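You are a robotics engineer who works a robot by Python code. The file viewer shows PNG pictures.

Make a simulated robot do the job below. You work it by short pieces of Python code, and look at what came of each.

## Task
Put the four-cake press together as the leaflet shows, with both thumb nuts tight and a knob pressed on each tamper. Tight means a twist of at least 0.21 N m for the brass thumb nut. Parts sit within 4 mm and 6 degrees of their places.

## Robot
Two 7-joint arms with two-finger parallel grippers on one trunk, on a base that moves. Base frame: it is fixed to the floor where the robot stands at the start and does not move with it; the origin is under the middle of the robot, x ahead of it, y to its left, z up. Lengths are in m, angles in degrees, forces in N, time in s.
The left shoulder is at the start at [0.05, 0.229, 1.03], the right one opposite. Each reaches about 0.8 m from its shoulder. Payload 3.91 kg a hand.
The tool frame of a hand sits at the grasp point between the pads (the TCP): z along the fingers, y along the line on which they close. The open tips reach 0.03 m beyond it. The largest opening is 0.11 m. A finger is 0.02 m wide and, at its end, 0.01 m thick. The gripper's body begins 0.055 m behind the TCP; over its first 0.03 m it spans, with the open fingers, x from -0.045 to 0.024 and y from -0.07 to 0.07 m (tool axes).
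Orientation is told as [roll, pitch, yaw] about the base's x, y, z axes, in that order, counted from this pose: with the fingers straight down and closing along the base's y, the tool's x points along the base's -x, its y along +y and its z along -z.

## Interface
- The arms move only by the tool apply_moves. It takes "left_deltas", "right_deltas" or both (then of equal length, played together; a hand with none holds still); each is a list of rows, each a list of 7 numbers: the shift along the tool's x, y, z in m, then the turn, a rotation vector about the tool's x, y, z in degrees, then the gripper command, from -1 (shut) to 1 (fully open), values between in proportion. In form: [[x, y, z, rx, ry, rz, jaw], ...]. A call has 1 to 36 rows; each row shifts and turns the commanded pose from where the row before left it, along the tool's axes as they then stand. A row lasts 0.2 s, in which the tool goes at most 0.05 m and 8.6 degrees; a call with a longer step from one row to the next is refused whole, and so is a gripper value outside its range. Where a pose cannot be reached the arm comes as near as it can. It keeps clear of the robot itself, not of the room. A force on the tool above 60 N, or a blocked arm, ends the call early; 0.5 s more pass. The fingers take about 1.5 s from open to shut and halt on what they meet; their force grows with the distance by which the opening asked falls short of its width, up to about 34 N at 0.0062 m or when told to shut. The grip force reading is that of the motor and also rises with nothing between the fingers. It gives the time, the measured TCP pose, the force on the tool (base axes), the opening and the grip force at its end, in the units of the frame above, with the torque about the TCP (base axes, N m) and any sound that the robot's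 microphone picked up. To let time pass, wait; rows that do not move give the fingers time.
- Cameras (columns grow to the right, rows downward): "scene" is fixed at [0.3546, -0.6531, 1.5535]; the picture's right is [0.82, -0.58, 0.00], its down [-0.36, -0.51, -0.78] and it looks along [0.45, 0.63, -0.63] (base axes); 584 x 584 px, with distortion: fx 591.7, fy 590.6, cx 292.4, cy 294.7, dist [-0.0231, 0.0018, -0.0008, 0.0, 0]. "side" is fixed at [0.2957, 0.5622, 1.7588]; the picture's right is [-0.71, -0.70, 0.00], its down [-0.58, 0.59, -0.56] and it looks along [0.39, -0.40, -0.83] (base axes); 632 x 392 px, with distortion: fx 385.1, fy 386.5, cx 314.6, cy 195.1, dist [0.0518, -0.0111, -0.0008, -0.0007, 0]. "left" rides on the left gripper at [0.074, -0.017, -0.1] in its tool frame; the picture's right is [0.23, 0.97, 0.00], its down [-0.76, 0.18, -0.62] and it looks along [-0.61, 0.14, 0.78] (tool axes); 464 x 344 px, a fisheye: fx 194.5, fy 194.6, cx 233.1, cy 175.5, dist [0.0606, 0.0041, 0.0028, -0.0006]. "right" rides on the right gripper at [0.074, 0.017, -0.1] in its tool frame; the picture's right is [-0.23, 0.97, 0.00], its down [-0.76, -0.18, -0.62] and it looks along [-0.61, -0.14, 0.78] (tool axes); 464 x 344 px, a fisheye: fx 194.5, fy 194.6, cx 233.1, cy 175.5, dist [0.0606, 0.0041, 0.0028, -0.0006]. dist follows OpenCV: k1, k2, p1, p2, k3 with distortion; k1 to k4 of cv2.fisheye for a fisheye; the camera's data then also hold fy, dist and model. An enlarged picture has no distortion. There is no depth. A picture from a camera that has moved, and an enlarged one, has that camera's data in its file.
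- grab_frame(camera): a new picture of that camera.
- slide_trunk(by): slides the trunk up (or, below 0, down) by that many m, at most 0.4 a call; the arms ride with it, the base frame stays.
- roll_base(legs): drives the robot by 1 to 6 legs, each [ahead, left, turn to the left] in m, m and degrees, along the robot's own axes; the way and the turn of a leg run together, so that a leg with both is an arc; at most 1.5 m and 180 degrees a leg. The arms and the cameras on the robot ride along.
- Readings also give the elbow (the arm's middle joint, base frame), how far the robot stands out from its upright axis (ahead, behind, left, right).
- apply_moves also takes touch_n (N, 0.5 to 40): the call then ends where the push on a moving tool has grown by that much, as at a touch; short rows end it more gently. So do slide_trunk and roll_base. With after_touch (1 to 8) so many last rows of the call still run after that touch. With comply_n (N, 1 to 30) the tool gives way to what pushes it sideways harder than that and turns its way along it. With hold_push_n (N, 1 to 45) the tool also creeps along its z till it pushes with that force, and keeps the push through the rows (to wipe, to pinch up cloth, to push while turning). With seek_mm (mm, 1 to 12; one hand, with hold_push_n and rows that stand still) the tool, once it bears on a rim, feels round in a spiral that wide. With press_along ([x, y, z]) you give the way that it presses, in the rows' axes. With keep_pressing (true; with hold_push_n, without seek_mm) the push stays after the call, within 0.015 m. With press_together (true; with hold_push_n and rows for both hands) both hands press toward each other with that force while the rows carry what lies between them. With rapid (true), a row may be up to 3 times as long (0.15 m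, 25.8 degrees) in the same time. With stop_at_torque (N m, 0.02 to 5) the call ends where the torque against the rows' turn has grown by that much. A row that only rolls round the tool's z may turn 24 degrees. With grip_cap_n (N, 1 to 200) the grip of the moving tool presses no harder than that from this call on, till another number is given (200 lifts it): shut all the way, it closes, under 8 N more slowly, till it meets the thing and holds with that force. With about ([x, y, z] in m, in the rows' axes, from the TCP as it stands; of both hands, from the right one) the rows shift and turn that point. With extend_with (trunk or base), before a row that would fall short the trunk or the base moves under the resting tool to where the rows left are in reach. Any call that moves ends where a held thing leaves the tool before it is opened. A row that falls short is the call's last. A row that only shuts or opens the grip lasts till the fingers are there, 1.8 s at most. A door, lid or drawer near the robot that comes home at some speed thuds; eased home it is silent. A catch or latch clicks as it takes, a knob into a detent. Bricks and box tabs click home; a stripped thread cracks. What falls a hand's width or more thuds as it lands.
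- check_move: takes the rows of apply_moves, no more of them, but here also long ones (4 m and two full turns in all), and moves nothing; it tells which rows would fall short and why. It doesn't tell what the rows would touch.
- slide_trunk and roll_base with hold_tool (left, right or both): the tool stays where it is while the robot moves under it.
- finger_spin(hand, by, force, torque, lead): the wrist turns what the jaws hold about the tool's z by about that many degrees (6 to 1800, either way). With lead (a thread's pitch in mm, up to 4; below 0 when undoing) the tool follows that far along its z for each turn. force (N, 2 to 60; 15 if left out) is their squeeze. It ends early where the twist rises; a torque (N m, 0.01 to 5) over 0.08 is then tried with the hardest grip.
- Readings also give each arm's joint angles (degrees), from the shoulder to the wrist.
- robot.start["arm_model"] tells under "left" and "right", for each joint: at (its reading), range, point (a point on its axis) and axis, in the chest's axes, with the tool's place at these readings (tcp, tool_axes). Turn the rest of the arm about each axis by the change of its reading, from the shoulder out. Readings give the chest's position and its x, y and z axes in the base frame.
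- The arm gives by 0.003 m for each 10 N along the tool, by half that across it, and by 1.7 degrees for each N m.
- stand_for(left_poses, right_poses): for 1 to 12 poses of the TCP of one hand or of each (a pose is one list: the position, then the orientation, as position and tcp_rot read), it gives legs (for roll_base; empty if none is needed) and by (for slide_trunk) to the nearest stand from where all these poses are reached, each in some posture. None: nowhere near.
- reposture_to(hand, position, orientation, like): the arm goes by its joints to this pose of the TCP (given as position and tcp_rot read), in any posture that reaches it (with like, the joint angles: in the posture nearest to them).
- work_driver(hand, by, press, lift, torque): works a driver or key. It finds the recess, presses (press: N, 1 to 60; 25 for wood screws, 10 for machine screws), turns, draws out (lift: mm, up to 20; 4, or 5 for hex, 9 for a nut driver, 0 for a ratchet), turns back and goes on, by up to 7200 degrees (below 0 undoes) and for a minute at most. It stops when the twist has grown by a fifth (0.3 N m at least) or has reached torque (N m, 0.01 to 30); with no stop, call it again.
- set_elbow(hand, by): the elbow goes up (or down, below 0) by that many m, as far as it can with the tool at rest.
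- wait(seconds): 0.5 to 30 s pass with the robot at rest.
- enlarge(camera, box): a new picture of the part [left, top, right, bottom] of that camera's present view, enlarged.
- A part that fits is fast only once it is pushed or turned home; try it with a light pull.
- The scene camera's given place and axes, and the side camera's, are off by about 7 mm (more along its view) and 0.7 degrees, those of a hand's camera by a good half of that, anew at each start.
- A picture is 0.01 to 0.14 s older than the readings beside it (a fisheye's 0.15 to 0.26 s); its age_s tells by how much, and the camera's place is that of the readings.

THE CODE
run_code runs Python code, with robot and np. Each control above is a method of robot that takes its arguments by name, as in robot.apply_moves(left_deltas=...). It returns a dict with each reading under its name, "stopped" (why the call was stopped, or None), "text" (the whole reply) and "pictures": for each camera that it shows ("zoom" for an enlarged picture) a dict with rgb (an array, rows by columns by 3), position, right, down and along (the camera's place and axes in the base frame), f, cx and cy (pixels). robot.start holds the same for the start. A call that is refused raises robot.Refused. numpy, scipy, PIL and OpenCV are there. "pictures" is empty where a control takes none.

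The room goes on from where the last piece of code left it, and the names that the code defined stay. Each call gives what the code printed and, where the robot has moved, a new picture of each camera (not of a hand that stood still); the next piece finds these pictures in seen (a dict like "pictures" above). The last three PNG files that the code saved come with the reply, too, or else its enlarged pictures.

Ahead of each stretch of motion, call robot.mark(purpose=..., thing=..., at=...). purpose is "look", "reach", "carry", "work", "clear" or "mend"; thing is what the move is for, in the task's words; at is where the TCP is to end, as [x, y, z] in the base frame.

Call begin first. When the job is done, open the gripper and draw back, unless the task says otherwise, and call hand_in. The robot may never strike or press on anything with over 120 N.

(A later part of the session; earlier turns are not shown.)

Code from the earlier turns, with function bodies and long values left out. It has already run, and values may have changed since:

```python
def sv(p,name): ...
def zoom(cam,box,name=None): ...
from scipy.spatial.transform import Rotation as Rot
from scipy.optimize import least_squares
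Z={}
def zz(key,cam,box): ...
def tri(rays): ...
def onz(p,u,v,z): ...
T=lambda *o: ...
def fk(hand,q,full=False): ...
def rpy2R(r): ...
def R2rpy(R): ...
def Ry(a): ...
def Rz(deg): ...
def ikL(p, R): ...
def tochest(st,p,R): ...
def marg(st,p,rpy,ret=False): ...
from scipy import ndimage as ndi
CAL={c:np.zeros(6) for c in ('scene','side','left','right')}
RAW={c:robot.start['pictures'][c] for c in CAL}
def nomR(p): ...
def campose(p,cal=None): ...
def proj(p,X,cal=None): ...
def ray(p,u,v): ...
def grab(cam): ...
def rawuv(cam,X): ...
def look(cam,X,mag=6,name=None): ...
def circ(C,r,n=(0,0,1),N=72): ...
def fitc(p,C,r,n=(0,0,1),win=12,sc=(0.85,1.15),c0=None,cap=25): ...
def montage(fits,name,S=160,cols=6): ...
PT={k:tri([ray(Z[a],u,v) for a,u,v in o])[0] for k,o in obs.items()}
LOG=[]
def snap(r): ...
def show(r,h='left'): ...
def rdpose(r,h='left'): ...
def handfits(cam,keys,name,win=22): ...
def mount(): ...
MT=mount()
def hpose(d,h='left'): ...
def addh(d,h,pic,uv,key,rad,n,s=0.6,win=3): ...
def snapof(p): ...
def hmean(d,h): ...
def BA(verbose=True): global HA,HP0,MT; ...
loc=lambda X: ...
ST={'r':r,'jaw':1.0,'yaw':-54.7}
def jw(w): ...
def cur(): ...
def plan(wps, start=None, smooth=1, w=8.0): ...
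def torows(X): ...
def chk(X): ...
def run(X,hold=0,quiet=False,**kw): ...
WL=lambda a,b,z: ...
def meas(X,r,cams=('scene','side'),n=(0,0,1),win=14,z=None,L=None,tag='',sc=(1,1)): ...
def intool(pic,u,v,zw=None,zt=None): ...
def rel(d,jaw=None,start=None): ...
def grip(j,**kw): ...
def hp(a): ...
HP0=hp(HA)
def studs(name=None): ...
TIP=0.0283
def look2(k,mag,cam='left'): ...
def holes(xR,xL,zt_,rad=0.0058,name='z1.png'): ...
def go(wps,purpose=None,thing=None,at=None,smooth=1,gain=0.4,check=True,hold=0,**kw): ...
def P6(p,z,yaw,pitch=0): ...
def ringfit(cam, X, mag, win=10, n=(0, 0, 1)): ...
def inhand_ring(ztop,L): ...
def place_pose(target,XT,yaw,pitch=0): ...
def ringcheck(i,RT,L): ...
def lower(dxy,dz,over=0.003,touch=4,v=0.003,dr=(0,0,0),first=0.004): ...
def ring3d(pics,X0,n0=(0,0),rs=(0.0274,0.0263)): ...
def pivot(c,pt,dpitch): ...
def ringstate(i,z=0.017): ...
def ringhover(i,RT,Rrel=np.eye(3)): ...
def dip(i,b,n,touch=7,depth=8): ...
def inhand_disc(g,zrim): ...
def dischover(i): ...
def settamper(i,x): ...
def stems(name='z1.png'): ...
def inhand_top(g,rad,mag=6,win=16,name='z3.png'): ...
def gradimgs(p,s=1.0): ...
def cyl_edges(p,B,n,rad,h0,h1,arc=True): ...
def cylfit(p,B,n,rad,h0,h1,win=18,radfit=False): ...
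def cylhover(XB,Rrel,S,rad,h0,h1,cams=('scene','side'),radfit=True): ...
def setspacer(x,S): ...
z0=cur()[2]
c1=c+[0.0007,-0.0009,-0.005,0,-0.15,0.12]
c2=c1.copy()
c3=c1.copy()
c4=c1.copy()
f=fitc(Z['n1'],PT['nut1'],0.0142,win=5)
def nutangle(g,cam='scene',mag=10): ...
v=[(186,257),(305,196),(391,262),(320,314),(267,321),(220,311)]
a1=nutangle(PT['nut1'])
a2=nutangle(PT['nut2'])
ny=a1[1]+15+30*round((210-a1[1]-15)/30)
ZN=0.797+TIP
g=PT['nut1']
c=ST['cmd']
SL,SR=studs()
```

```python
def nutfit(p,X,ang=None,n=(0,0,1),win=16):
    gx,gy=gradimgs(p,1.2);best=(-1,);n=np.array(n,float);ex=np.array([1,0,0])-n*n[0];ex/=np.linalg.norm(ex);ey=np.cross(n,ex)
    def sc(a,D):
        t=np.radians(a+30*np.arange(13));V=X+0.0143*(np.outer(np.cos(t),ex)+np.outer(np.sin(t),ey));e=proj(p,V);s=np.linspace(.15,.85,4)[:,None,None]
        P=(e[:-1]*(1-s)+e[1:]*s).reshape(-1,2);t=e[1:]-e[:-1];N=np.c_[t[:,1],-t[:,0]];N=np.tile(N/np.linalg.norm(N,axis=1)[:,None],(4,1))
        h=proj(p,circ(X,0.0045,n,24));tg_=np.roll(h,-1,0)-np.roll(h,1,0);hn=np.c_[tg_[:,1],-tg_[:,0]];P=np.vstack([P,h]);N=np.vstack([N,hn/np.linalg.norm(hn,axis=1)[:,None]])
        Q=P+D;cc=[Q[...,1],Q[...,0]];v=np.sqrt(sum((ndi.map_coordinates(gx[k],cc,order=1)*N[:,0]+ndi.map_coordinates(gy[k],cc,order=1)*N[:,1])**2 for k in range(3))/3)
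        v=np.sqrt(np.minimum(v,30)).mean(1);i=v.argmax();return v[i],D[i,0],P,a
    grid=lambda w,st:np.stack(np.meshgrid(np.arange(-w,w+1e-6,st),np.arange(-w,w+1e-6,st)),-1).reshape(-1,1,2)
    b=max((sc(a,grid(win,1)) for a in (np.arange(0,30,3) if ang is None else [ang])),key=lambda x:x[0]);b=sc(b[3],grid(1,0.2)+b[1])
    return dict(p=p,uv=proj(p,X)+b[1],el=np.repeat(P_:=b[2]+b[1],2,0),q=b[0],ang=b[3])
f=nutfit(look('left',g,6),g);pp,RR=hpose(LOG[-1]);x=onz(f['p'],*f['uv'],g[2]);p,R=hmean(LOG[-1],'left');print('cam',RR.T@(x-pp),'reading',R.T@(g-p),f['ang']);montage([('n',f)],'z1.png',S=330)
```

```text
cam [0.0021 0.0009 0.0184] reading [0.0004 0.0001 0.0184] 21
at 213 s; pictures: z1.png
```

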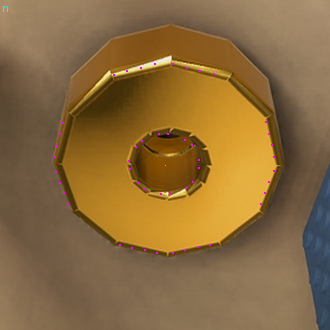

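```python
def screwobs(cams=('scene','side'),name='z2.png',skip=()):
    p,R=hmean(LOG[-1],'left');L=[];out=[]
    for cm in cams:
        o,_=campose(RAW[cm]);s=np.sign((o-p)@R[:,0]);v=(o-p)/np.linalg.norm(o-p)
        if abs(v@R[:,0])<0.25: continue
        pic=look(cm,p+R@[s*0.023,0,-0.067],6)
        for i in range(4):
            k=('b' if s>0 else 'c')+str(i)
            if (cm,k) in skip: continue
            X=p+R@HP0[k];f=fitc(pic,X,0.0023,R[:,0],win=7,sc=(1,1));f['key']=k;f['d']=f['uv']-proj(pic,X);L.append((cm+k,f));out.append(f)
    if L: montage(L,name,cols=8,S=110)
    print([(f['p']['cam'],f['key'],np.round(f['d'],1).tolist(),round(f['q'],1)) for f in out]);return out
def refine(screws,statics):
    # statics: (fit, X) seen by the left camera
    p,R=hmean(LOG[-1],'left');t,M=MT['left'];c=CAL['left']
    def res(x):
        p2=p+x[:3];R2=Rot.from_rotvec(x[3:]).as_matrix()@R;e=[x[:3]/0.0007,x[3:]/0.001]
        for f in screws: e.append((proj(f['p'],p2+R2@HP0[f['key']])-f['uv'])/1.5)
        Rc=R2@M;o=p2+R2@t+Rc@c[:3];Rc=Rc@Rot.from_rotvec(c[3:]).as_matrix()
        for f,X in statics:
            y=(X-o)@Rc;q=f['p'];e.append((y[:2]/y[2]*q['f']+[q['cx'],q['cy']]-f['uv'])/(q['f']*0.0003/np.linalg.norm(y)))
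        return np.concatenate(e)
    s=least_squares(res,np.zeros(6),loss='soft_l1',x_scale=1e-3);print('hand shift mm',np.round(s.x[:3]*1000,2),'res',np.round(res(s.x)[6:],1));return p+s.x[:3],Rot.from_rotvec(s.x[3:]).as_matrix()@R
so=screwobs()
fk3=fitc(look('left',PT['k3'],5),PT['k3'],0.0095,win=12,sc=(0.95,1.05));montage([('k3',fk3)],'z1.png',S=250)
```

```text
[('scene', 'c0', [-5.0, 0.4], np.float64(1.8)), ('scene', 'c1', [-5.8, 5.7], np.float64(1.3)), ('scene', 'c2', [-5.8, 1.2], np.float64(1.5)), ('scene', 'c3', [-5.5, 0.8], np.float64(1.8))]
at 213 s; pictures: z2.png, z1.png
```

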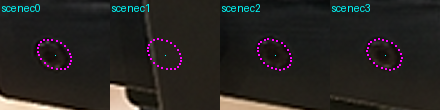

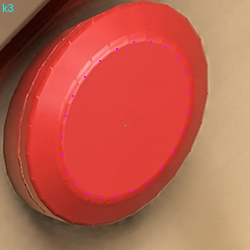

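```python
p2,R2=refine([f_ for f_ in so if f_['key']!='c1'],[(f,g)]);print(R2.T@(g-p2),g-p2)
```

```text
hand shift mm [-1.67 -0.04  0.39] res [ 0.1  0.3  0.7 -0.2  0.5  0.   0.4  0.2]
[0.0018 0.0011 0.0188] [ 0.0021  0.0003 -0.0188]
at 213 s; pictures: none, as the robot has not moved
```

```python
c=ST['cmd'];r=go([(c+[0.0021,0.0003,0.0005,0,-0.15,0],None,.003)],smooth=0,check=False,gain=0.2)
r=grip(-1)
f=nutfit(look('left',g,6),g);so=screwobs(skip=[('scene','c1')]);pp,RR=hpose(LOG[-1]);x=onz(f['p'],*f['uv'],g[2]);montage([('n',f)],'z1.png',S=330)
fs_=nutfit(look('scene',g,10),g,win=10);gn=onz(fs_['p'],*fs_['uv'],g[2]);print('nut moved',np.round((gn-g)*1000,1));montage([('n',f),('s',fs_)],'z1.png',S=330)
p2,R2=refine(so,[(f,gn)]);NT=R2.T@(gn-p2);print('cam',RR.T@(x-pp),'refined',NT)
```

```text
["left joints allow a turn about the tool's z of: [260.0, -80.0]"]
t 214.1 stop None pos [0.7535 0.2235 0.8242] rot [0.0, 0.0, -141.8] F [-0.1, -0.5, -0.4] T [0.0, -0.01, -0.03] w 0.0464 gf 0.1 q [62.4, 122.7, -100.0, 122.8, -95.7, 54.0, 93.6] el [0.6003, 0.4114, 1.1946] chest [0.2399, 0.0522, 1.1257]
   err [-1.37 -0.64  0.55 -0.02  0.01  0.25]
t 214.8 stop None pos [0.7535 0.2236 0.8242] rot [0.0, 0.0, -141.8] F [-0.8, 0.2, 0.1] T [0.02, 0.04, 0.02] w 0.0283 gf 33.5 q [62.4, 122.7, -100.0, 122.8, -95.8, 54.0, 93.6] el [0.6003, 0.4114, 1.1946] chest [0.2399, 0.0522, 1.1257]
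[('scene', 'c0', [-0.4, 2.9], np.float64(1.7)), ('scene', 'c2', [-0.2, 2.4], np.float64(1.7)), ('scene', 'c3', [-0.7, 3.1], np.float64(1.5))]
nut moved [ 0.1 -0.2  0. ]
hand shift mm [-0.3   0.05 -0.88] res [-0.1 -0.3 -0.3  0.1  0.  -0.4 -0.4 -0.1]
cam [-0.0015  0.0003  0.0219] refined [-0.0001 -0.0002  0.0194]
at 215 s; pictures: scene, left, side, z2.png, z1.png
```

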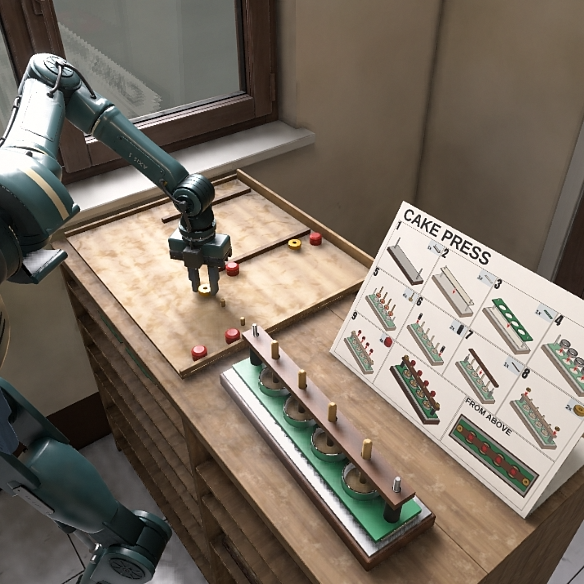

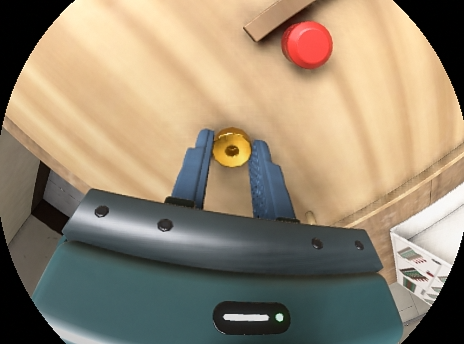

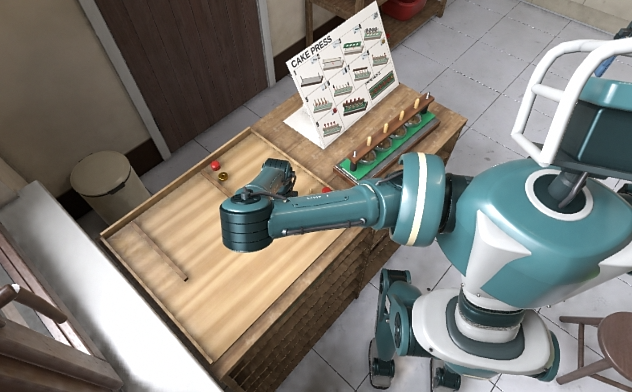

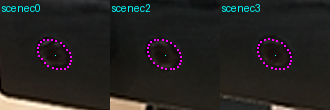

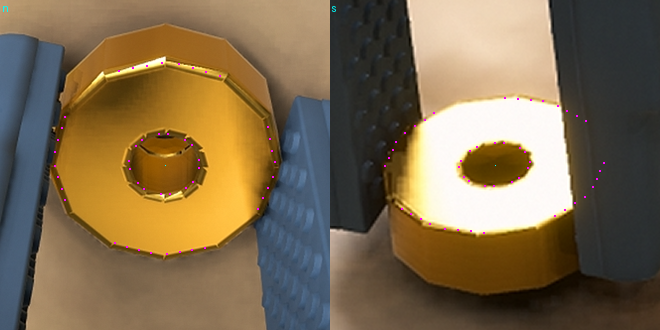

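```python
c=ST['cmd'];tg=P6(SL,0.9118+0.006+0.0344,215)
r=go([(P6(c,0.852,c[5]),None,.015),([0.752,0.15,0.93,0,0,217],None,.04),([0.73,0.03,0.968,0,0,215],None,.04),(P6(tg,0.965,215),None,.025),(tg,None,.008)],'carry','thumb nut',at=[tg[0],tg[1],0.945])
def nuthover(S,cams=('scene',)):
    p,R=hmean(LOG[-1],'left');X=p+R@NT;so=screwobs();fs=[nutfit(look(cm,X,10),X,win=12) for cm in cams];montage([(f['p']['cam'],f) for f in fs],'z1.png',S=330)
    print('pred',np.round((X-S)*1000,1),[np.round((onz(f['p'],*f['uv'],X[2])-S)*1000,1)[:2].tolist() for f in fs]);return X,so,fs
X_,so,fs=nuthover(SL,('scene','side'));Z['a']=look('left',SL,3,'z3.png')
```

```text
["left joints allow a turn about the tool's z of: [300.0, -30.0]"]
t 217.7 stop None pos [ 0.7133 -0.033   0.9535] rot [-0.2, 0.1, -145.1] F [-0.7, 0.5, -1.1] T [0.04, 0.02, -0.01] w 0.0283 gf 33.5 q [68.8, 80.7, -64.3, 125.8, -89.8, 95.9, 134.2] el [0.7392, 0.2643, 1.1088] chest [0.2401, 0.0533, 1.1292]
   err [ 0.66 -0.95  1.01 -0.15  0.04 -0.06]
[('scene', 'c0', [-0.8, 5.9], np.float64(1.8)), ('scene', 'c1', [2.4, -3.3], np.float64(1.2)), ('scene', 'c2', [-0.7, 5.5], np.float64(1.8)), ('scene', 'c3', [-0.4, 5.7], np.float64(2.0))]
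pred [ 0.5 -0.8 22. ] [[-0.8, -2.5], [-0.1, -1.0]]
at 218 s; pictures: scene, left, side, z2.png, z1.png, z3.png
```

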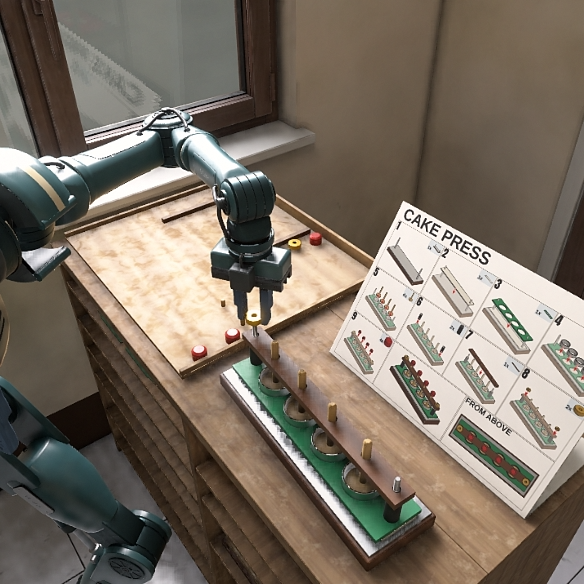

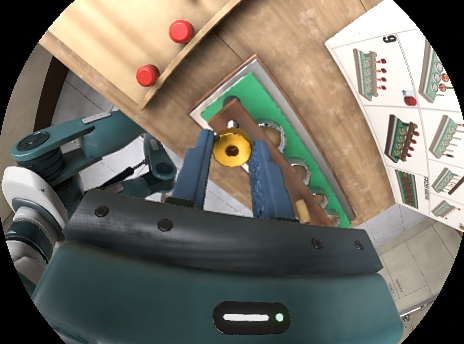

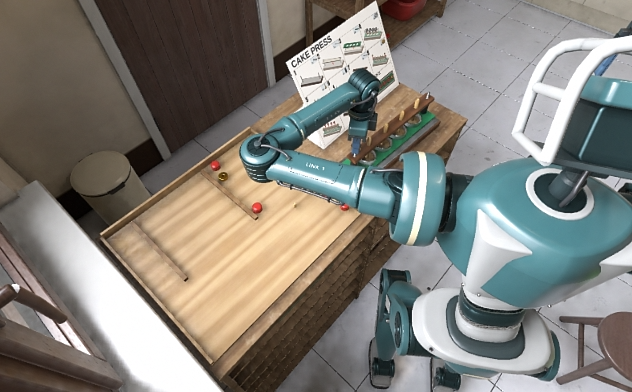

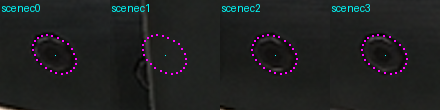

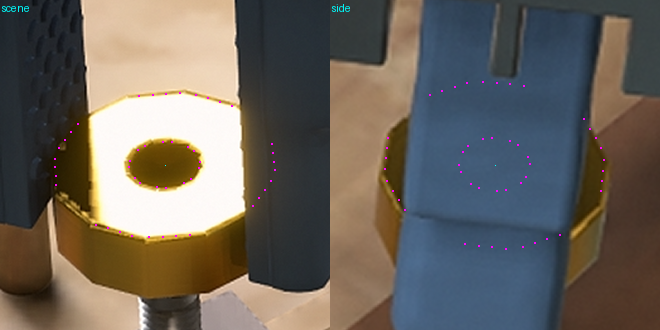

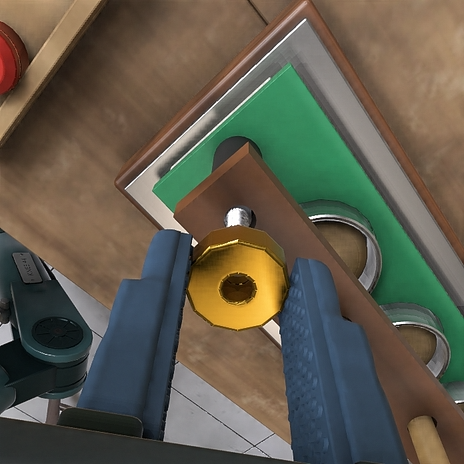

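```python
x,e=tri([ray(f['p'],*f['uv']) for f in fs]);print('tri',np.round((x-SL)*1000,1),e)
st=[];L=[]
for k in('k1','k2'):
    f=fitc(look('left',PT[k]),PT[k],0.0095,win=10,sc=(0.97,1.03));st.append((f,PT[k]));L.append((k,f))
montage(L,'z1.png',S=220)
p2,R2=refine([f for f in so if f['key']!='c1'],st);xr=p2+R2@NT;print('refined',np.round((xr-SL)*1000,1),R2rpy(R2))
```

```text
tri [ 0.  -1.5 21.1] [np.float64(0.0002826993030575727), np.float64(0.0002826993030576679)]
hand shift mm [-0.91 -0.16 -0.5 ] res [-0.6 -1.6 -0.4 -0.3 -0.6 -0.2 -2.1  0.5 -0.2 -0.2]
refined [-0.4 -0.8 21.5] [  -0.5082    0.2353 -145.0393]
at 218 s; pictures: z1.png
```

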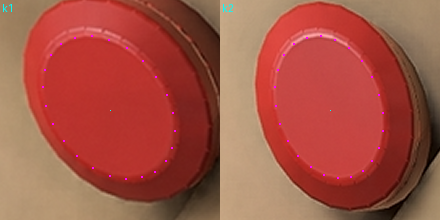

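```python
c=ST['cmd'].copy();z0=cur()[2];c1=c+[0.00015,0.00125,-0.003,0.15,-0.05,0];c2=c1.copy();c2[2]=c[2]-0.016
r=go([(c1,None,.002),(c2,None,.0012)],smooth=0,check=False,gain=0.2,touch_n=3);print('went down',z0-cur()[2]);print(r['text'])
X_,so,fs=nuthover(SL,('scene','side'));x,e=tri([ray(f['p'],*f['uv']) for f in fs]);print('tri',np.round((x-SL)*1000,1),e)
```

```text
["left joints allow a turn about the tool's z of: [300.0, -30.0]", "stopped in row 6 (left hand): the force on the tool changed by as much as was asked; the commanded pose now lies on the row's line, as far along as the tool got"]
t 219.4 stop stopped in row 6 (left hand): the force on the tool changed by as much as was asked; the commanded pose now lies on the row's line, as far along as the tool got pos [ 0.715  -0.0309  0.9466] rot [-0.2, 0.0, -145.1] F [0.1, 0.5, -0.7] T [-0.02, 0.02, 0.0] w 0.0283 gf 34.2 q [67.9, 81.3, -64.7, 126.0, -90.4, 94.8, 133.8] el [0.7423, 0.2671, 1.1159] chest [0.24, 0.0533, 1.1292]
   err [ 0.88  0.52 -0.   -0.29 -0.06 -0.04]
went down 0.006657132231761453
t: 219.4
left_position: [0.715, -0.0309, 0.9466]
left_tcp_rot: [-0.2, 0.0, -145.1]
left_wrist_force: [0.1, 0.5, -0.7]
left_ft_torque: [-0.02, 0.02, 0.0]
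left_grip_width: 0.0283
left_grasp_force: 34.2
left_joint angles: [67.9, 81.3, -64.7, 126.0, -90.4, 94.8, 133.8]
left_elbow: [0.7423, 0.2671, 1.1159]
right_position: [0.2862, -0.3598, 1.2378]
right_tcp_rot: [0.0, 0.0, -54.8]
right_wrist_force: [0.7, 0.1, 0.4]
right_ft_torque: [-0.02, 0.01, 0.0]
right_grip_width: 0.1099
right_grasp_force: 0.0
right_joint angles: [131.6, 43.7, -87.6, 96.9, -53.7, 115.4, -117.7]
right_elbow: [0.0188, -0.3805, 1.2896]
left joints allow a turn about the tool's z of: [300.0, -30.0]
trunk travel left (down, up): [-0.348, 0.155]
robot x, y, heading: [0.2424, 0.0514, -54.8]
stands out: [0.411, 0.295, 0.598, 0.492]
chest position: [0.24, 0.0533, 1.1292]
chest axes: [[0.576, -0.8175, 0.0], [0.8175, 0.576, 0.0], [0.0, 0.0, 1.0]]
stopped in row 6 (left hand): the force on the tool changed by as much as was asked; the commanded pose now lies on the row's line, as far along as the tool got
[('scene', 'c0', [-1.3, 3.7], np.float64(1.9)), ('scene', 'c1', [2.4, -2.4], np.float64(1.2)), ('scene', 'c2', [-0.7, 2.0], np.float64(1.8)), ('scene', 'c3', [-0.6, 2.4], np.float64(1.9))]
pred [ 1.1  1.5 15.4] [[0.5, 0.7], [1.1, 0.6]]
tri [ 0.7  0.7 15.5] [np.float64(0.00026470162451249516), np.float64(0.00026470162451280594)]
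at 219 s; pictures: scene, left, side, z2.png, z1.png
```

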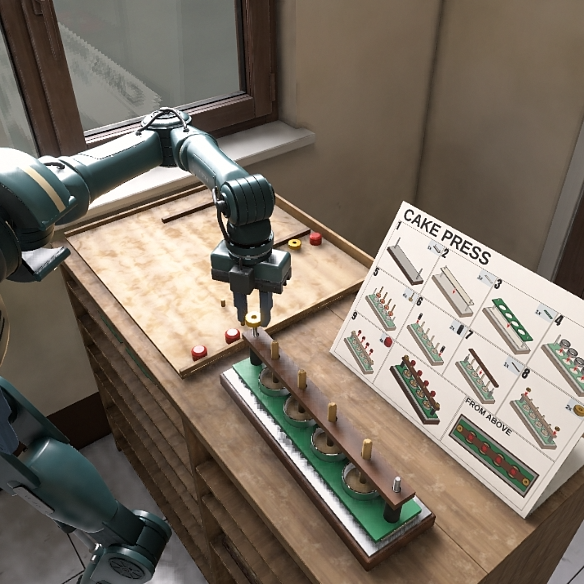

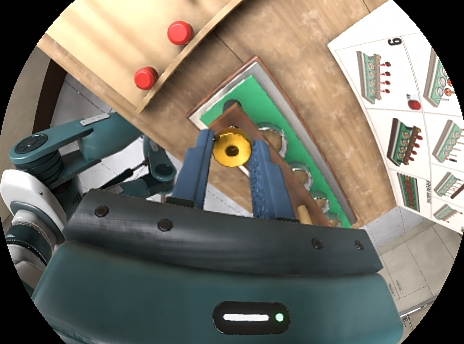

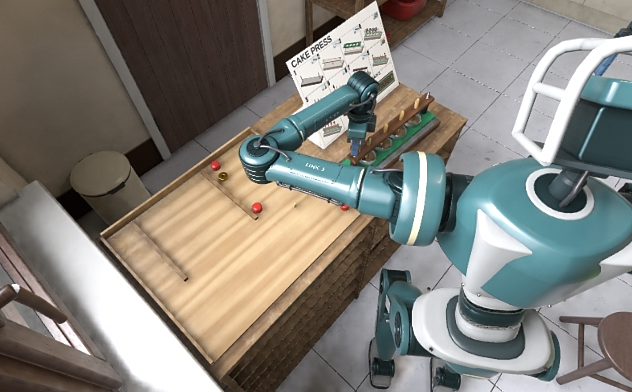

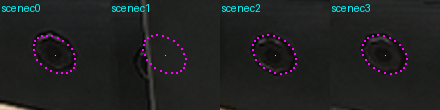

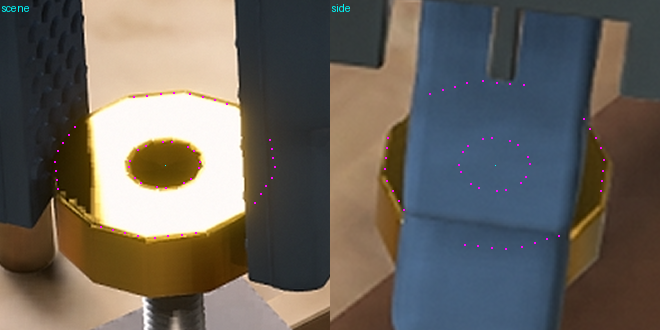

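```python
def rawmove(rows,**kw):
    r=robot.apply_moves(left_deltas=[[float(a) for a in w] for w in rows],**kw);ST['r']=r;ST['jaw']=rows[-1][6];ST['yaw']-=sum(w[5] for w in rows);snap(r);show(r)
    print('   ',[l for l in r['text'].split('\n') if not l.startswith(('t:','left_','right_','trunk','robot x','stands','chest'))]);return r
R=rpy2R(ST['cmd'][3:]);d=R.T@np.array([-0.0006,-0.0006,0]);z0=cur()[2]
robot.mark(purpose='work',thing='thumb nut',at=[float(SL[0]),float(SL[1]),0.925])
rows=[[d[0],d[1],0,0,0,0,-1],[0,0,0,0,0,0,-1],[0,0,0,0,0,0,-1]]+[[0,0,0,0,0,a,-1] for a in [12]+[22]*12+[12]]
r=rawmove(rows,hold_push_n=4,stop_at_torque=0.15);print('went down',z0-cur()[2])
X_,so,fs=nuthover(SL,('scene','side'));x,e=tri([ray(f['p'],*f['uv']) for f in fs]);print('tri',np.round((x-SL)*1000,1),e)
```

```text
t 223.4 stop None pos [ 0.7148 -0.0322  0.9343] rot [-0.3, -0.2, -73.3] F [-0.9, -1.7, 0.6] T [-0.09, 0.06, 0.02] w 0.0282 gf 33.9 q [59.2, 81.0, -58.1, 126.1, -92.7, 93.5, -154.8] el [0.7395, 0.2689, 1.1037] chest [0.2398, 0.0531, 1.1292]
    ["left joints allow a turn about the tool's z of: [10.0, -320.0]"]
went down 0.012623658778228575
[('scene', 'c0', [-1.3, 2.9], np.float64(2.2)), ('scene', 'c1', [-2.3, 2.4], np.float64(2.1)), ('scene', 'c2', [-2.8, -7.0], np.float64(0.8)), ('scene', 'c3', [-4.2, 1.4], np.float64(2.1)), ('side', 'b0', [2.0, 0.8], np.float64(4.0)), ('side', 'b1', [1.8, 1.0], np.float64(4.0)), ('side', 'b2', [1.5, 1.6], np.float64(4.1)), ('side', 'b3', [1.3, 1.5], np.float64(4.5))]
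pred [ 1.3 -0.1  2.8] [[0.4, -0.0], [0.8, -0.0]]
tri [0.6 0.1 2.8] [np.float64(0.00017777090209878082), np.float64(0.00017777090209864332)]
at 223 s; pictures: scene, left, side, z2.png, z1.png
```

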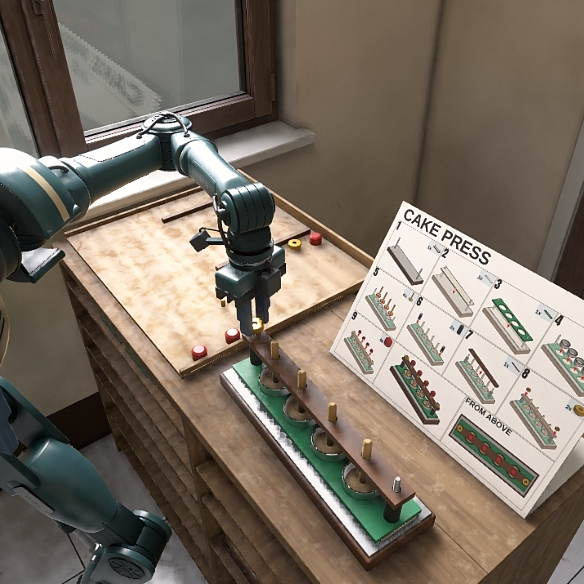

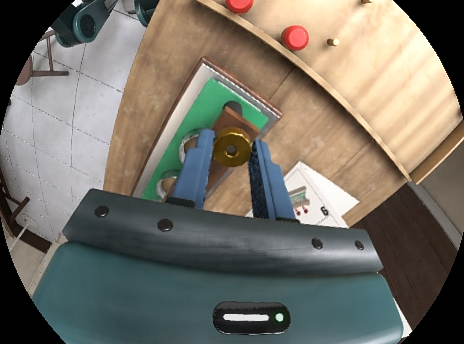

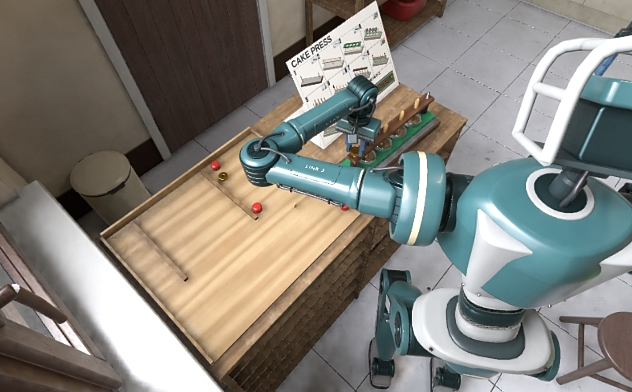

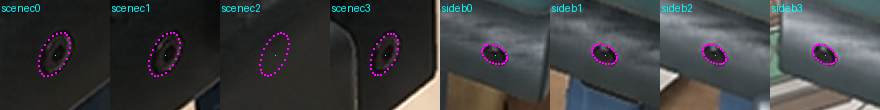

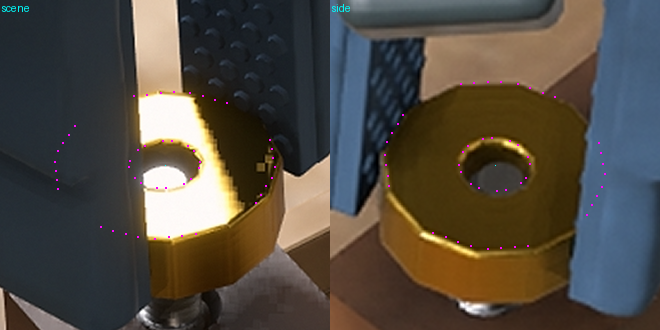

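```python
def spin(by,**kw):
    z0=cur()[2];r=robot.finger_spin(hand='left',by=by,**kw);ST['r']=r;snap(r);ST['jaw']=jw(r['left_grip_width']);show(r)
    print('   ',[l for l in r['text'].split('\n') if not l.startswith(('t:','left_','right_','trunk','robot x','stands','chest'))]);print('went down',z0-cur()[2]);return r
def nutz(S,zg):
    X=S+[0,0,zg];fs=[nutfit(look(cm,X,10),X,win=16) for cm in('scene','side')];montage([(f['p']['cam'],f) for f in fs],'z1.png',S=330)
    x,e=tri([ray(f['p'],*f['uv']) for f in fs]);print('nut top',np.round((x-S)*1000,1),np.round(e[0]*1000,1),[(f['ang'],round(f['q'],1)) for f in fs]);return x
r=spin(1800,force=15,torque=0.3,lead=1.25)
x=nutz(SL,cur()[2]-0.0194-SL[2])
```

```text
t 290.6 stop None pos [ 0.712  -0.0321  0.9294] rot [1.0, 0.5, -63.4] F [0.3, -0.4, -0.2] T [0.01, 0.01, 0.02] w 0.0444 gf 0.0 q [39.9, 76.4, -37.0, 126.3, -96.8, 99.9, -144.4] el [0.7379, 0.2641, 1.0737] chest [0.24, 0.0533, 1.1292]
    ['fingers rolled: 1070.0', 'strokes: 7']
went down 0.004501527794343763
nut top [ 0.1 -0.5 -5.2] 0.1 [(np.int64(18), np.float64(3.2)), (np.int64(21), np.float64(3.1))]
at 291 s; pictures: scene, left, side, z1.png
```

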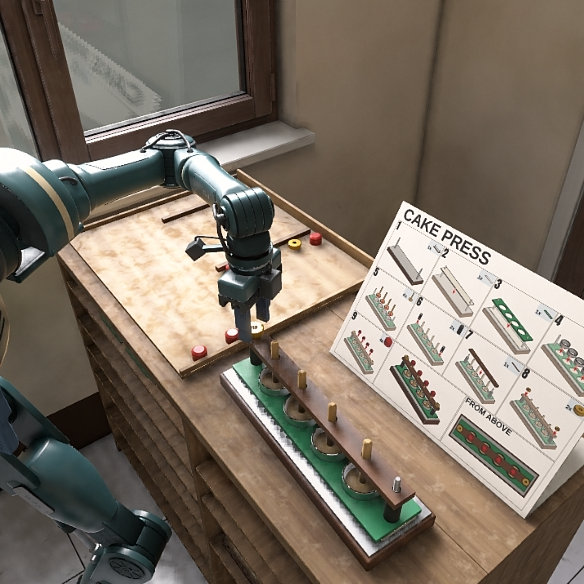

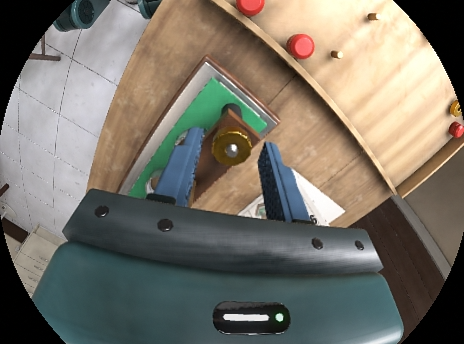

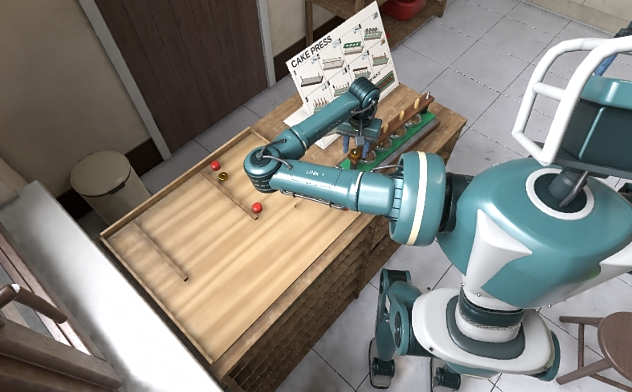

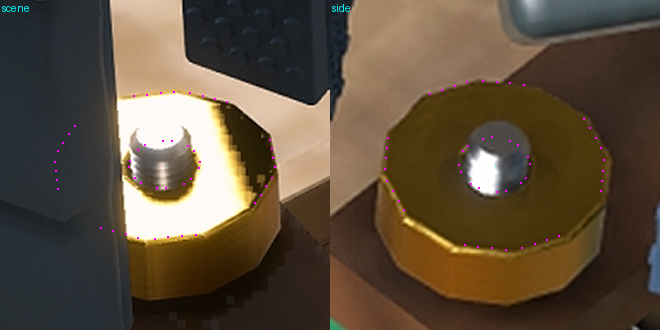

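```python
print(r['text']);print({k:v for k,v in r.items() if k not in('text','pictures') and not k.startswith(('left_','right_'))})
p=look('right',SL-[0,0,0.015],8,'z1.png');Z['a']=look('left',SL-[0,0,0.015],6,'z2.png');Z['b']=look('scene',SL-[0,0,0.02],10,'z3.png')
```

```text
t: 290.6
left_position: [0.712, -0.0321, 0.9294]
left_tcp_rot: [1.0, 0.5, -63.4]
left_wrist_force: [0.3, -0.4, -0.2]
left_mean force: [0.07, 0.31, 0.04]
left_ft_torque: [0.01, 0.01, 0.02]
left_grip_width: 0.0444
left_grasp_force: 0.0
left_joint angles: [39.9, 76.4, -37.0, 126.3, -96.8, 99.9, -144.4]
left_elbow: [0.7379, 0.2641, 1.0737]
right_position: [0.2862, -0.3598, 1.2379]
right_tcp_rot: [0.0, 0.0, -54.8]
right_wrist_force: [0.5, -0.2, -0.2]
right_mean force: [-0.07, 0.12, -0.09]
right_ft_torque: [0.03, -0.02, 0.01]
right_grip_width: 0.1099
right_grasp_force: 0.0
right_joint angles: [131.6, 43.6, -87.6, 96.9, -53.7, 115.4, -117.7]
right_elbow: [0.0188, -0.3805, 1.2896]
trunk travel left (down, up): [-0.348, 0.155]
robot x, y, heading: [0.2424, 0.0514, -54.8]
stands out: [0.411, 0.295, 0.597, 0.492]
chest position: [0.24, 0.0533, 1.1292]
chest axes: [[0.576, -0.8175, 0.0], [0.8175, 0.576, 0.0], [0.0, 0.0, 1.0]]
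fingers rolled: 1070.0
strokes: 7
{'stopped': None, 't': 290.6, 'trunk travel left (down, up)': [-0.348, 0.155], 'robot x, y, heading': [0.2424, 0.0514, -54.8], 'stands out': [0.411, 0.295, 0.597, 0.492], 'chest position': [0.24, 0.0533, 1.1292], 'chest axes': [[0.576, -0.8175, 0.0], [0.8175, 0.576, 0.0], [0.0, 0.0, 1.0]], 'fingers rolled': 1070.0, 'strokes': 7}
at 291 s; pictures: z1.png, z2.png, z3.png
```

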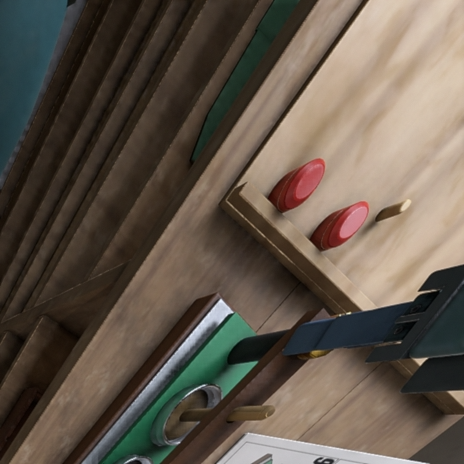

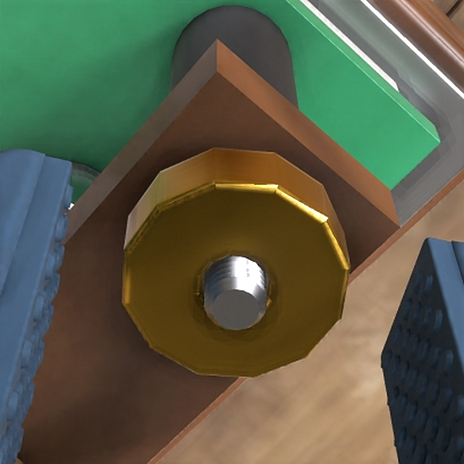

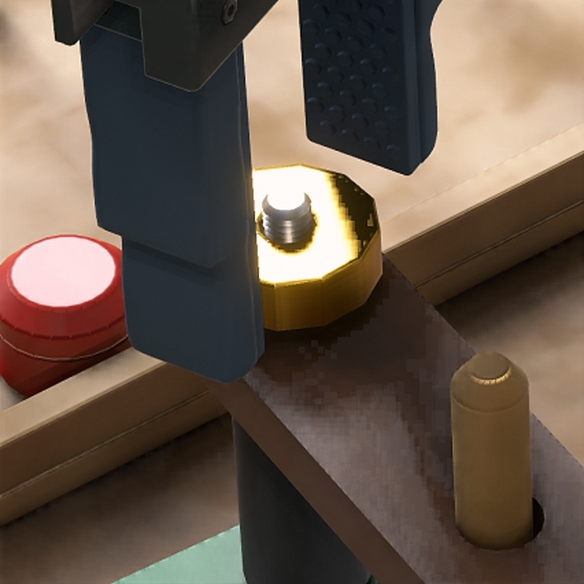

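```python
so=screwobs();good=[f for f in so if f['q']>1.6];p2,R2=refine(good,[]);print(p2-SL,R2rpy(R2))
m=cur();m[:3]=p2;ST['cmd']=m.copy();ST['jaw']=jw(0.0444)
r=go([(P6(SL,x[2]+0.0194,m[5]),None,.002)],smooth=0,check=False,gain=0.2)
r=spin(720,force=15,torque=0.3,lead=1.25)
x=nutz(SL,-0.0055)
```

```text
[('scene', 'c0', [-0.2, 2.1], np.float64(2.2)), ('scene', 'c1', [0.1, 2.4], np.float64(1.8)), ('scene', 'c2', [-3.5, -6.9], np.float64(1.2)), ('scene', 'c3', [-7.1, -1.0], np.float64(3.4)), ('side', 'b0', [-0.5, 0.4], np.float64(3.5)), ('side', 'b1', [-0.8, 0.5], np.float64(3.3)), ('side', 'b2', [-0.5, 0.6], np.float64(3.8)), ('side', 'b3', [-0.6, 1.0], np.float64(4.1))]
hand shift mm [-0.03  0.17 -0.38] res [-0.1 -0.8 -0.4 -1.   4.4  1.3  0.2  0.3  0.4  0.2  0.2  0.2  0.3 -0.1]
[-0.0005 -0.0001  0.0173] [  0.9727   0.4376 -63.4508]
    ["left joints allow a turn about the tool's z of: [20.0, -320.0]"]
t 291.2 stop None pos [ 0.711  -0.033   0.9262] rot [-0.2, -0.1, -63.5] F [-0.3, 0.4, 0.1] T [0.0, 0.02, 0.0] w 0.0444 gf 0.2 q [38.9, 77.3, -36.8, 126.3, -96.3, 97.8, -145.0] el [0.7368, 0.2629, 1.0784] chest [0.24, 0.0533, 1.1292]
   err [-1.1  -0.69  0.64 -0.21 -0.08 -0.02]
t 346.6 stop the twist at the wrist rose to the torque asked for pos [ 0.7138 -0.0326  0.9242] rot [-0.2, 0.1, 9.9] F [-1.5, -0.5, 0.5] T [-0.02, 0.01, 0.01] w 0.0425 gf 0.0 q [35.8, 76.5, -33.5, 126.1, -97.0, 98.6, -72.0] el [0.7356, 0.2649, 1.0719] chest [0.24, 0.0533, 1.1292]
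    ['fingers rolled: 523.0', 'strokes: 7', 'stopped: the twist at the wrist rose to the torque asked for']
went down 0.0018536923140528572
nut top [-0.8 -0.6 -6.3] 0.1 [(np.int64(24), np.float64(3.5)), (np.int64(18), np.float64(1.8))]
at 347 s; pictures: scene, left, side, z2.png, z1.png
```

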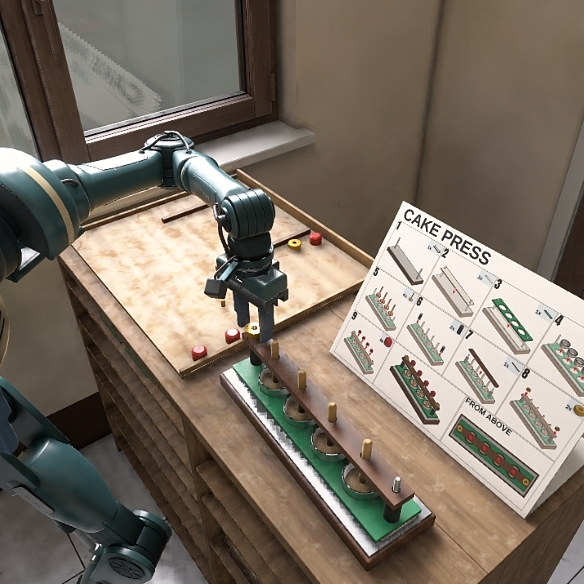

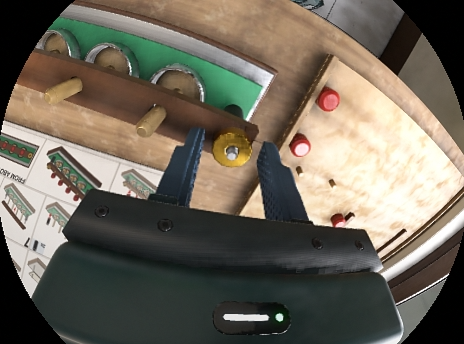

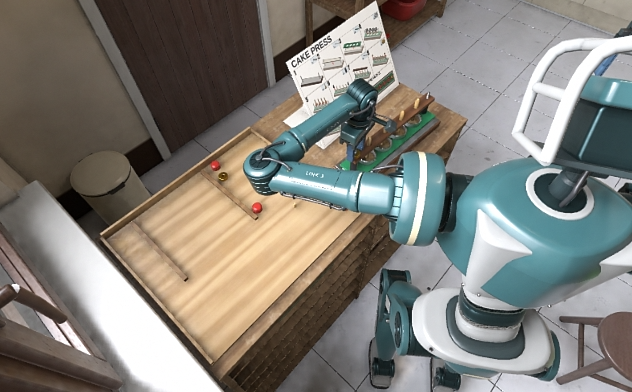

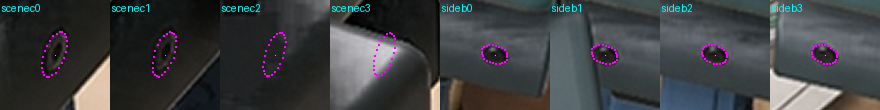

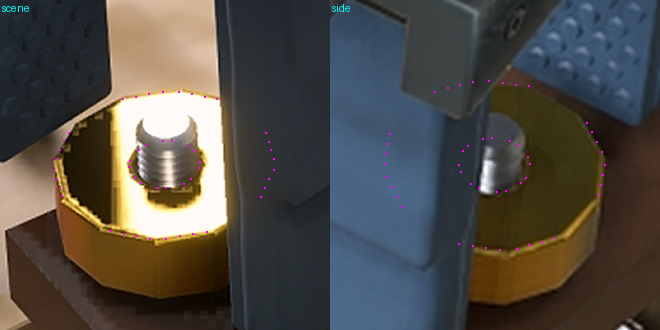

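```python
m=cur();m[5]=(m[5]+180)%360-180;ST['yaw']=m[5];ST['cmd']=m.copy();ST['jaw']=jw(0.0425);c=m;g=PT['nut2'];print(c)
robot.mark(purpose='clear',thing='thumb nut',at=[0.713,-0.032,0.965])
r=go([(P6(c,0.962,c[5]),None,.025),([0.79,0.05,0.97,0,0,45],None,.045),([0.93,0.20,0.93,0,0,95],jw(0.039),.045),(P6(g+[-0.004,-0.003,0],0.875,113),None,.04),(P6(g,0.855,113),None,.02),(P6(g,0.842,113),None,.010)],'reach','thumb nut')
L=[];o=[meas(S,0.003,win=10,L=L,tag=t_) for t_,S in(('L',SL),('R',SR))];print(np.round((o[0]-SL)*1000,1),np.round((o[1]-SR)*1000,1))
f=nutfit(look('left',g,6),g);so=screwobs();montage(L+[('n',f)],'z1.png',S=200)
```

```text
[ 0.7134 -0.0317  0.9247 -0.1982  0.146   9.89  ]
    ["left joints allow a turn about the tool's z of: [120.0, -220.0]"]
t 350.5 stop None pos [0.9934 0.2506 0.8412] rot [0.3, 0.0, 113.1] F [-0.2, 0.2, -0.4] T [0.01, -0.01, -0.03] w 0.0397 gf 0.2 q [27.3, 91.8, -53.1, 55.5, -73.1, 70.2, -50.9] el [0.7146, 0.3096, 1.1303] chest [0.24, 0.0533, 1.1292]
   err [-1.41 -1.38 -0.7   0.32  0.01  0.07]
L [ 0.7136 -0.0289  0.9081] miss [1.5 1.5]
R [ 0.7021 -0.3754  0.912 ] miss [0. 0.]
[ 0.4  2.9 -3.7] [-0.1 -0.   0.1]
[('scene', 'b0', [8.0, 5.2], np.float64(2.2)), ('scene', 'b1', [7.9, 5.9], np.float64(1.5)), ('scene', 'b2', [-0.6, -3.0], np.float64(1.4)), ('scene', 'b3', [7.5, 7.0], np.float64(1.6)), ('side', 'c0', [-1.7, -0.6], np.float64(4.0)), ('side', 'c1', [4.7, 3.9], np.float64(4.3)), ('side', 'c2', [7.7, -2.0], np.float64(0.7)), ('side', 'c3', [-6.2, 1.2], np.float64(0.8))]
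at 350 s; pictures: scene, left, side, z2.png, z1.png
```

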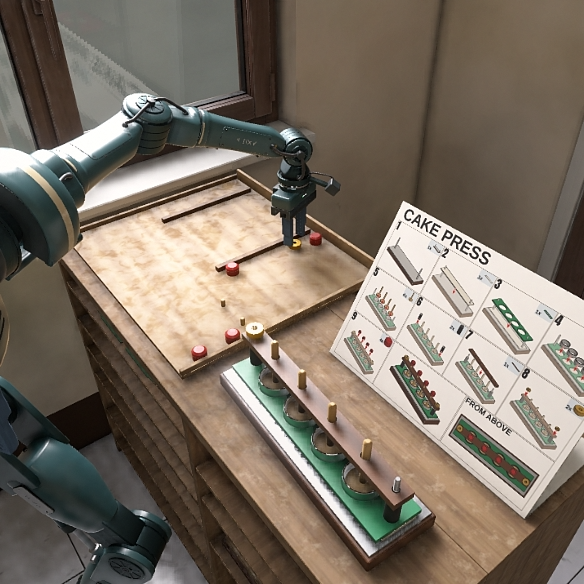

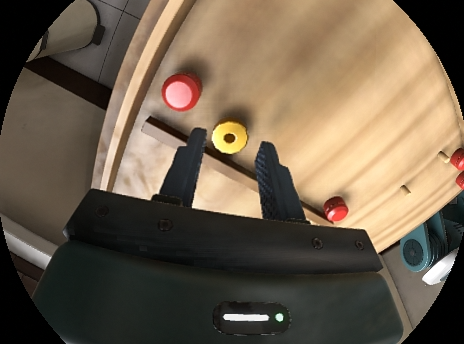

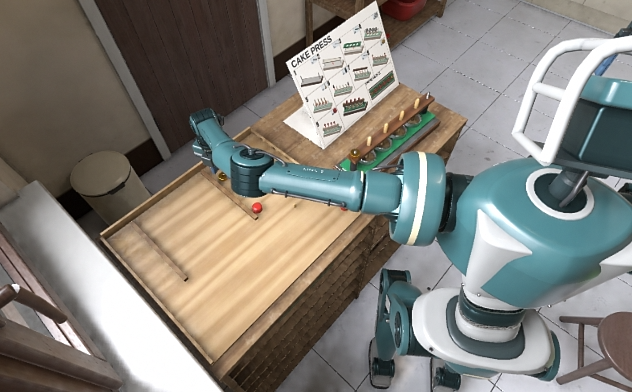

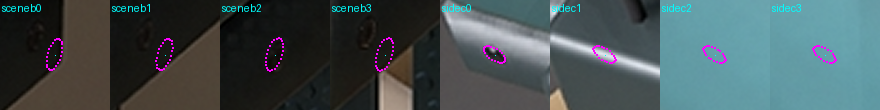

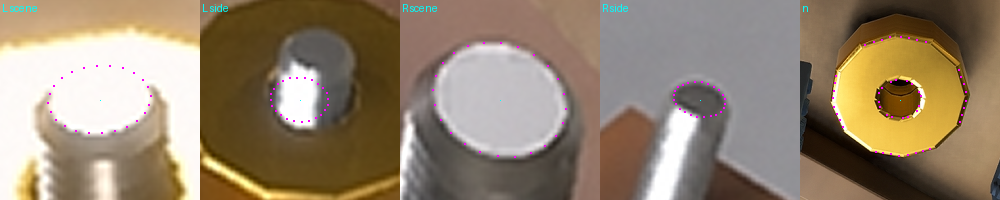

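```python
p,R=hmean(LOG[-1],'left');pic=so[0]['p'];good=[so[4]];L=[]
for k in('b0','b1','b3'):
    X=p+R@HP0[k];q=fitc(pic,X,0.0023,R[:,0],win=3,sc=(1,1));q['key']=k;good.append(q);L.append((k,q))
montage(L,'z2.png')
p2,R2=refine(good,[(f,g)]);d=g+[0,0,0.0192]-p2;print(d,R2rpy(R2),f['ang'])
c=ST['cmd'];r=go([(c+np.r_[d[:2],-0.006,-0.2,0,0],None,.006),(c+np.r_[d,-0.2,0,0],None,.006)],smooth=1,check=False,gain=0.2)
f=nutfit(look('left',g,6),g);p,R=hmean(LOG[-1],'left');pic=look('scene',p+R@[0.023,0,-0.067]);good=[];L=[('n',f)]
for k in('b0','b1','b3'):
    X=p+R@HP0[k];q=fitc(pic,X,0.0023,R[:,0],win=4,sc=(1,1));q['key']=k;good.append(q);L.append((k,q))
X=p+R@HP0['c0'];q=fitc(look('side',X),X,0.0023,R[:,0],win=4,sc=(1,1));q['key']='c0';good.append(q);L.append(('c0',q));montage(L,'z1.png')
p2,R2=refine(good,[(f,g)]);print('nut in tool',R2.T@(g-p2))
```

```text
hand shift mm [0.07 0.87 0.54] res [-0.1  0.5 -0.4 -0.6 -0.1 -0.2 -0.3  0.1 -0.3  2.2]
[ 0.0013  0.0005 -0.0171] [  0.3265  -0.0054 113.0683] 9
    ["left joints allow a turn about the tool's z of: [120.0, -220.0]"]
t 351.6 stop None pos [0.9954 0.252  0.8233] rot [-0.2, -0.2, 113.1] F [-0.1, 0.2, 0.7] T [0.01, -0.03, 0.0] w 0.0397 gf 0.0 q [26.6, 90.0, -53.6, 53.9, -73.6, 68.4, -51.2] el [0.7204, 0.3077, 1.1182] chest [0.2401, 0.0533, 1.1292]
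   err [-0.61  0.04 -1.02 -0.12 -0.24  0.04]
hand shift mm [-0.28  0.06  1.16] res [-0.5 -1.1 -0.4  0.4 -0.5 -0.1  0.6  0.1  0.4  2.8]
nut in tool [ 0.0002 -0.      0.0192]
at 352 s; pictures: scene, left, side, z2.png, z1.png
```

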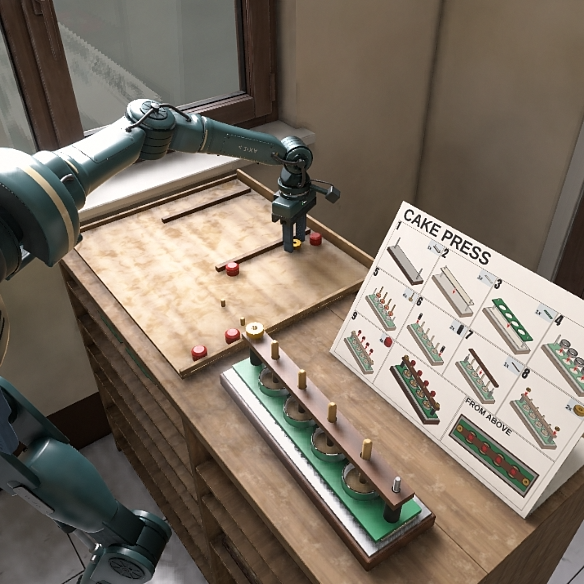

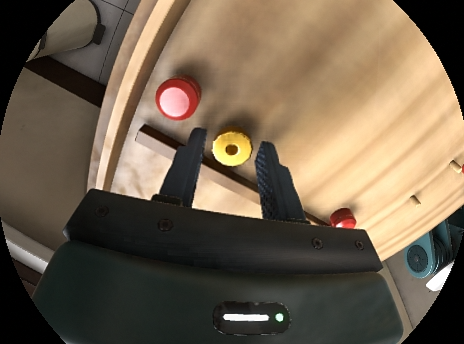

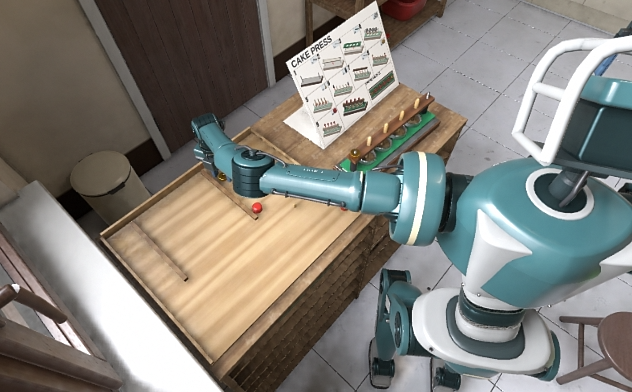

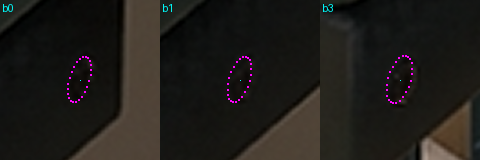

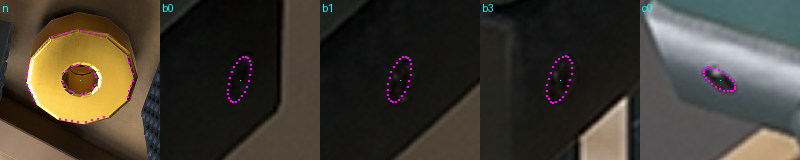

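```python
r=grip(-1);NT=np.array([0,0,0.0193])
c=ST['cmd'];tg=P6(SR,0.9120+0.006+0.0344,225)
r=go([(P6(c,0.85,c[5]),None,.015),([0.93,0.19,0.93,0,0,128],None,.04),([0.805,-0.01,0.968,0,0,165],None,.045),([0.755,-0.28,0.968,0,0,212],None,.045),(P6(tg,0.965,225),None,.03),(tg,None,.008)],'carry','thumb nut',at=[tg[0],tg[1],0.935])
X_,so,fs=nuthover(SR,('scene','side'));x,e=tri([ray(f['p'],*f['uv']) for f in fs]);print('tri',np.round((x-SR)*1000,1),e);Z['a']=look('left',SR,3,'z3.png')
```

```text
t 352.1 stop None pos [0.9953 0.2522 0.8234] rot [-0.2, -0.3, 113.1] F [0.9, 0.7, 1.2] T [-0.01, 0.0, 0.01] w 0.0281 gf 33.8 q [26.6, 90.0, -53.6, 53.9, -73.7, 68.4, -51.2] el [0.7204, 0.3077, 1.1182] chest [0.24, 0.0533, 1.1292]
    ["left joints allow a turn about the tool's z of: [300.0, -40.0]"]
t 357.2 stop None pos [ 0.7017 -0.3755  0.9509] rot [-0.3, 0.1, -135.1] F [0.2, -0.4, -0.3] T [0.02, -0.01, 0.0] w 0.0278 gf 33.8 q [82.2, 11.5, -67.3, 46.8, -110.1, 100.0, 131.8] el [0.6657, -0.083, 1.0966] chest [0.2408, 0.0519, 1.1317]
   err [ 0.45 -0.27 -0.56 -0.22  0.09 -0.14]
[('scene', 'c0', [-6.6, -0.1], np.float64(2.2)), ('scene', 'c1', [-7.0, 0.1], np.float64(2.3)), ('scene', 'c2', [-7.3, -0.5], np.float64(2.2)), ('scene', 'c3', [-6.5, -0.3], np.float64(2.2)), ('side', 'b0', [6.4, 5.5], np.float64(2.9)), ('side', 'b1', [7.9, -5.6], np.float64(2.3)), ('side', 'b2', [-7.4, 3.4], np.float64(1.5)), ('side', 'b3', [0.2, 3.2], np.float64(3.3))]
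pred [ 0.4 -0.2 20.6] [[-0.0, 1.5], [0.8, 0.8]]
tri [ 0.2  1.4 21. ] [np.float64(0.0003623314014078655), np.float64(0.0003623314014077494)]
at 357 s; pictures: scene, left, side, z2.png, z1.png, z3.png
```

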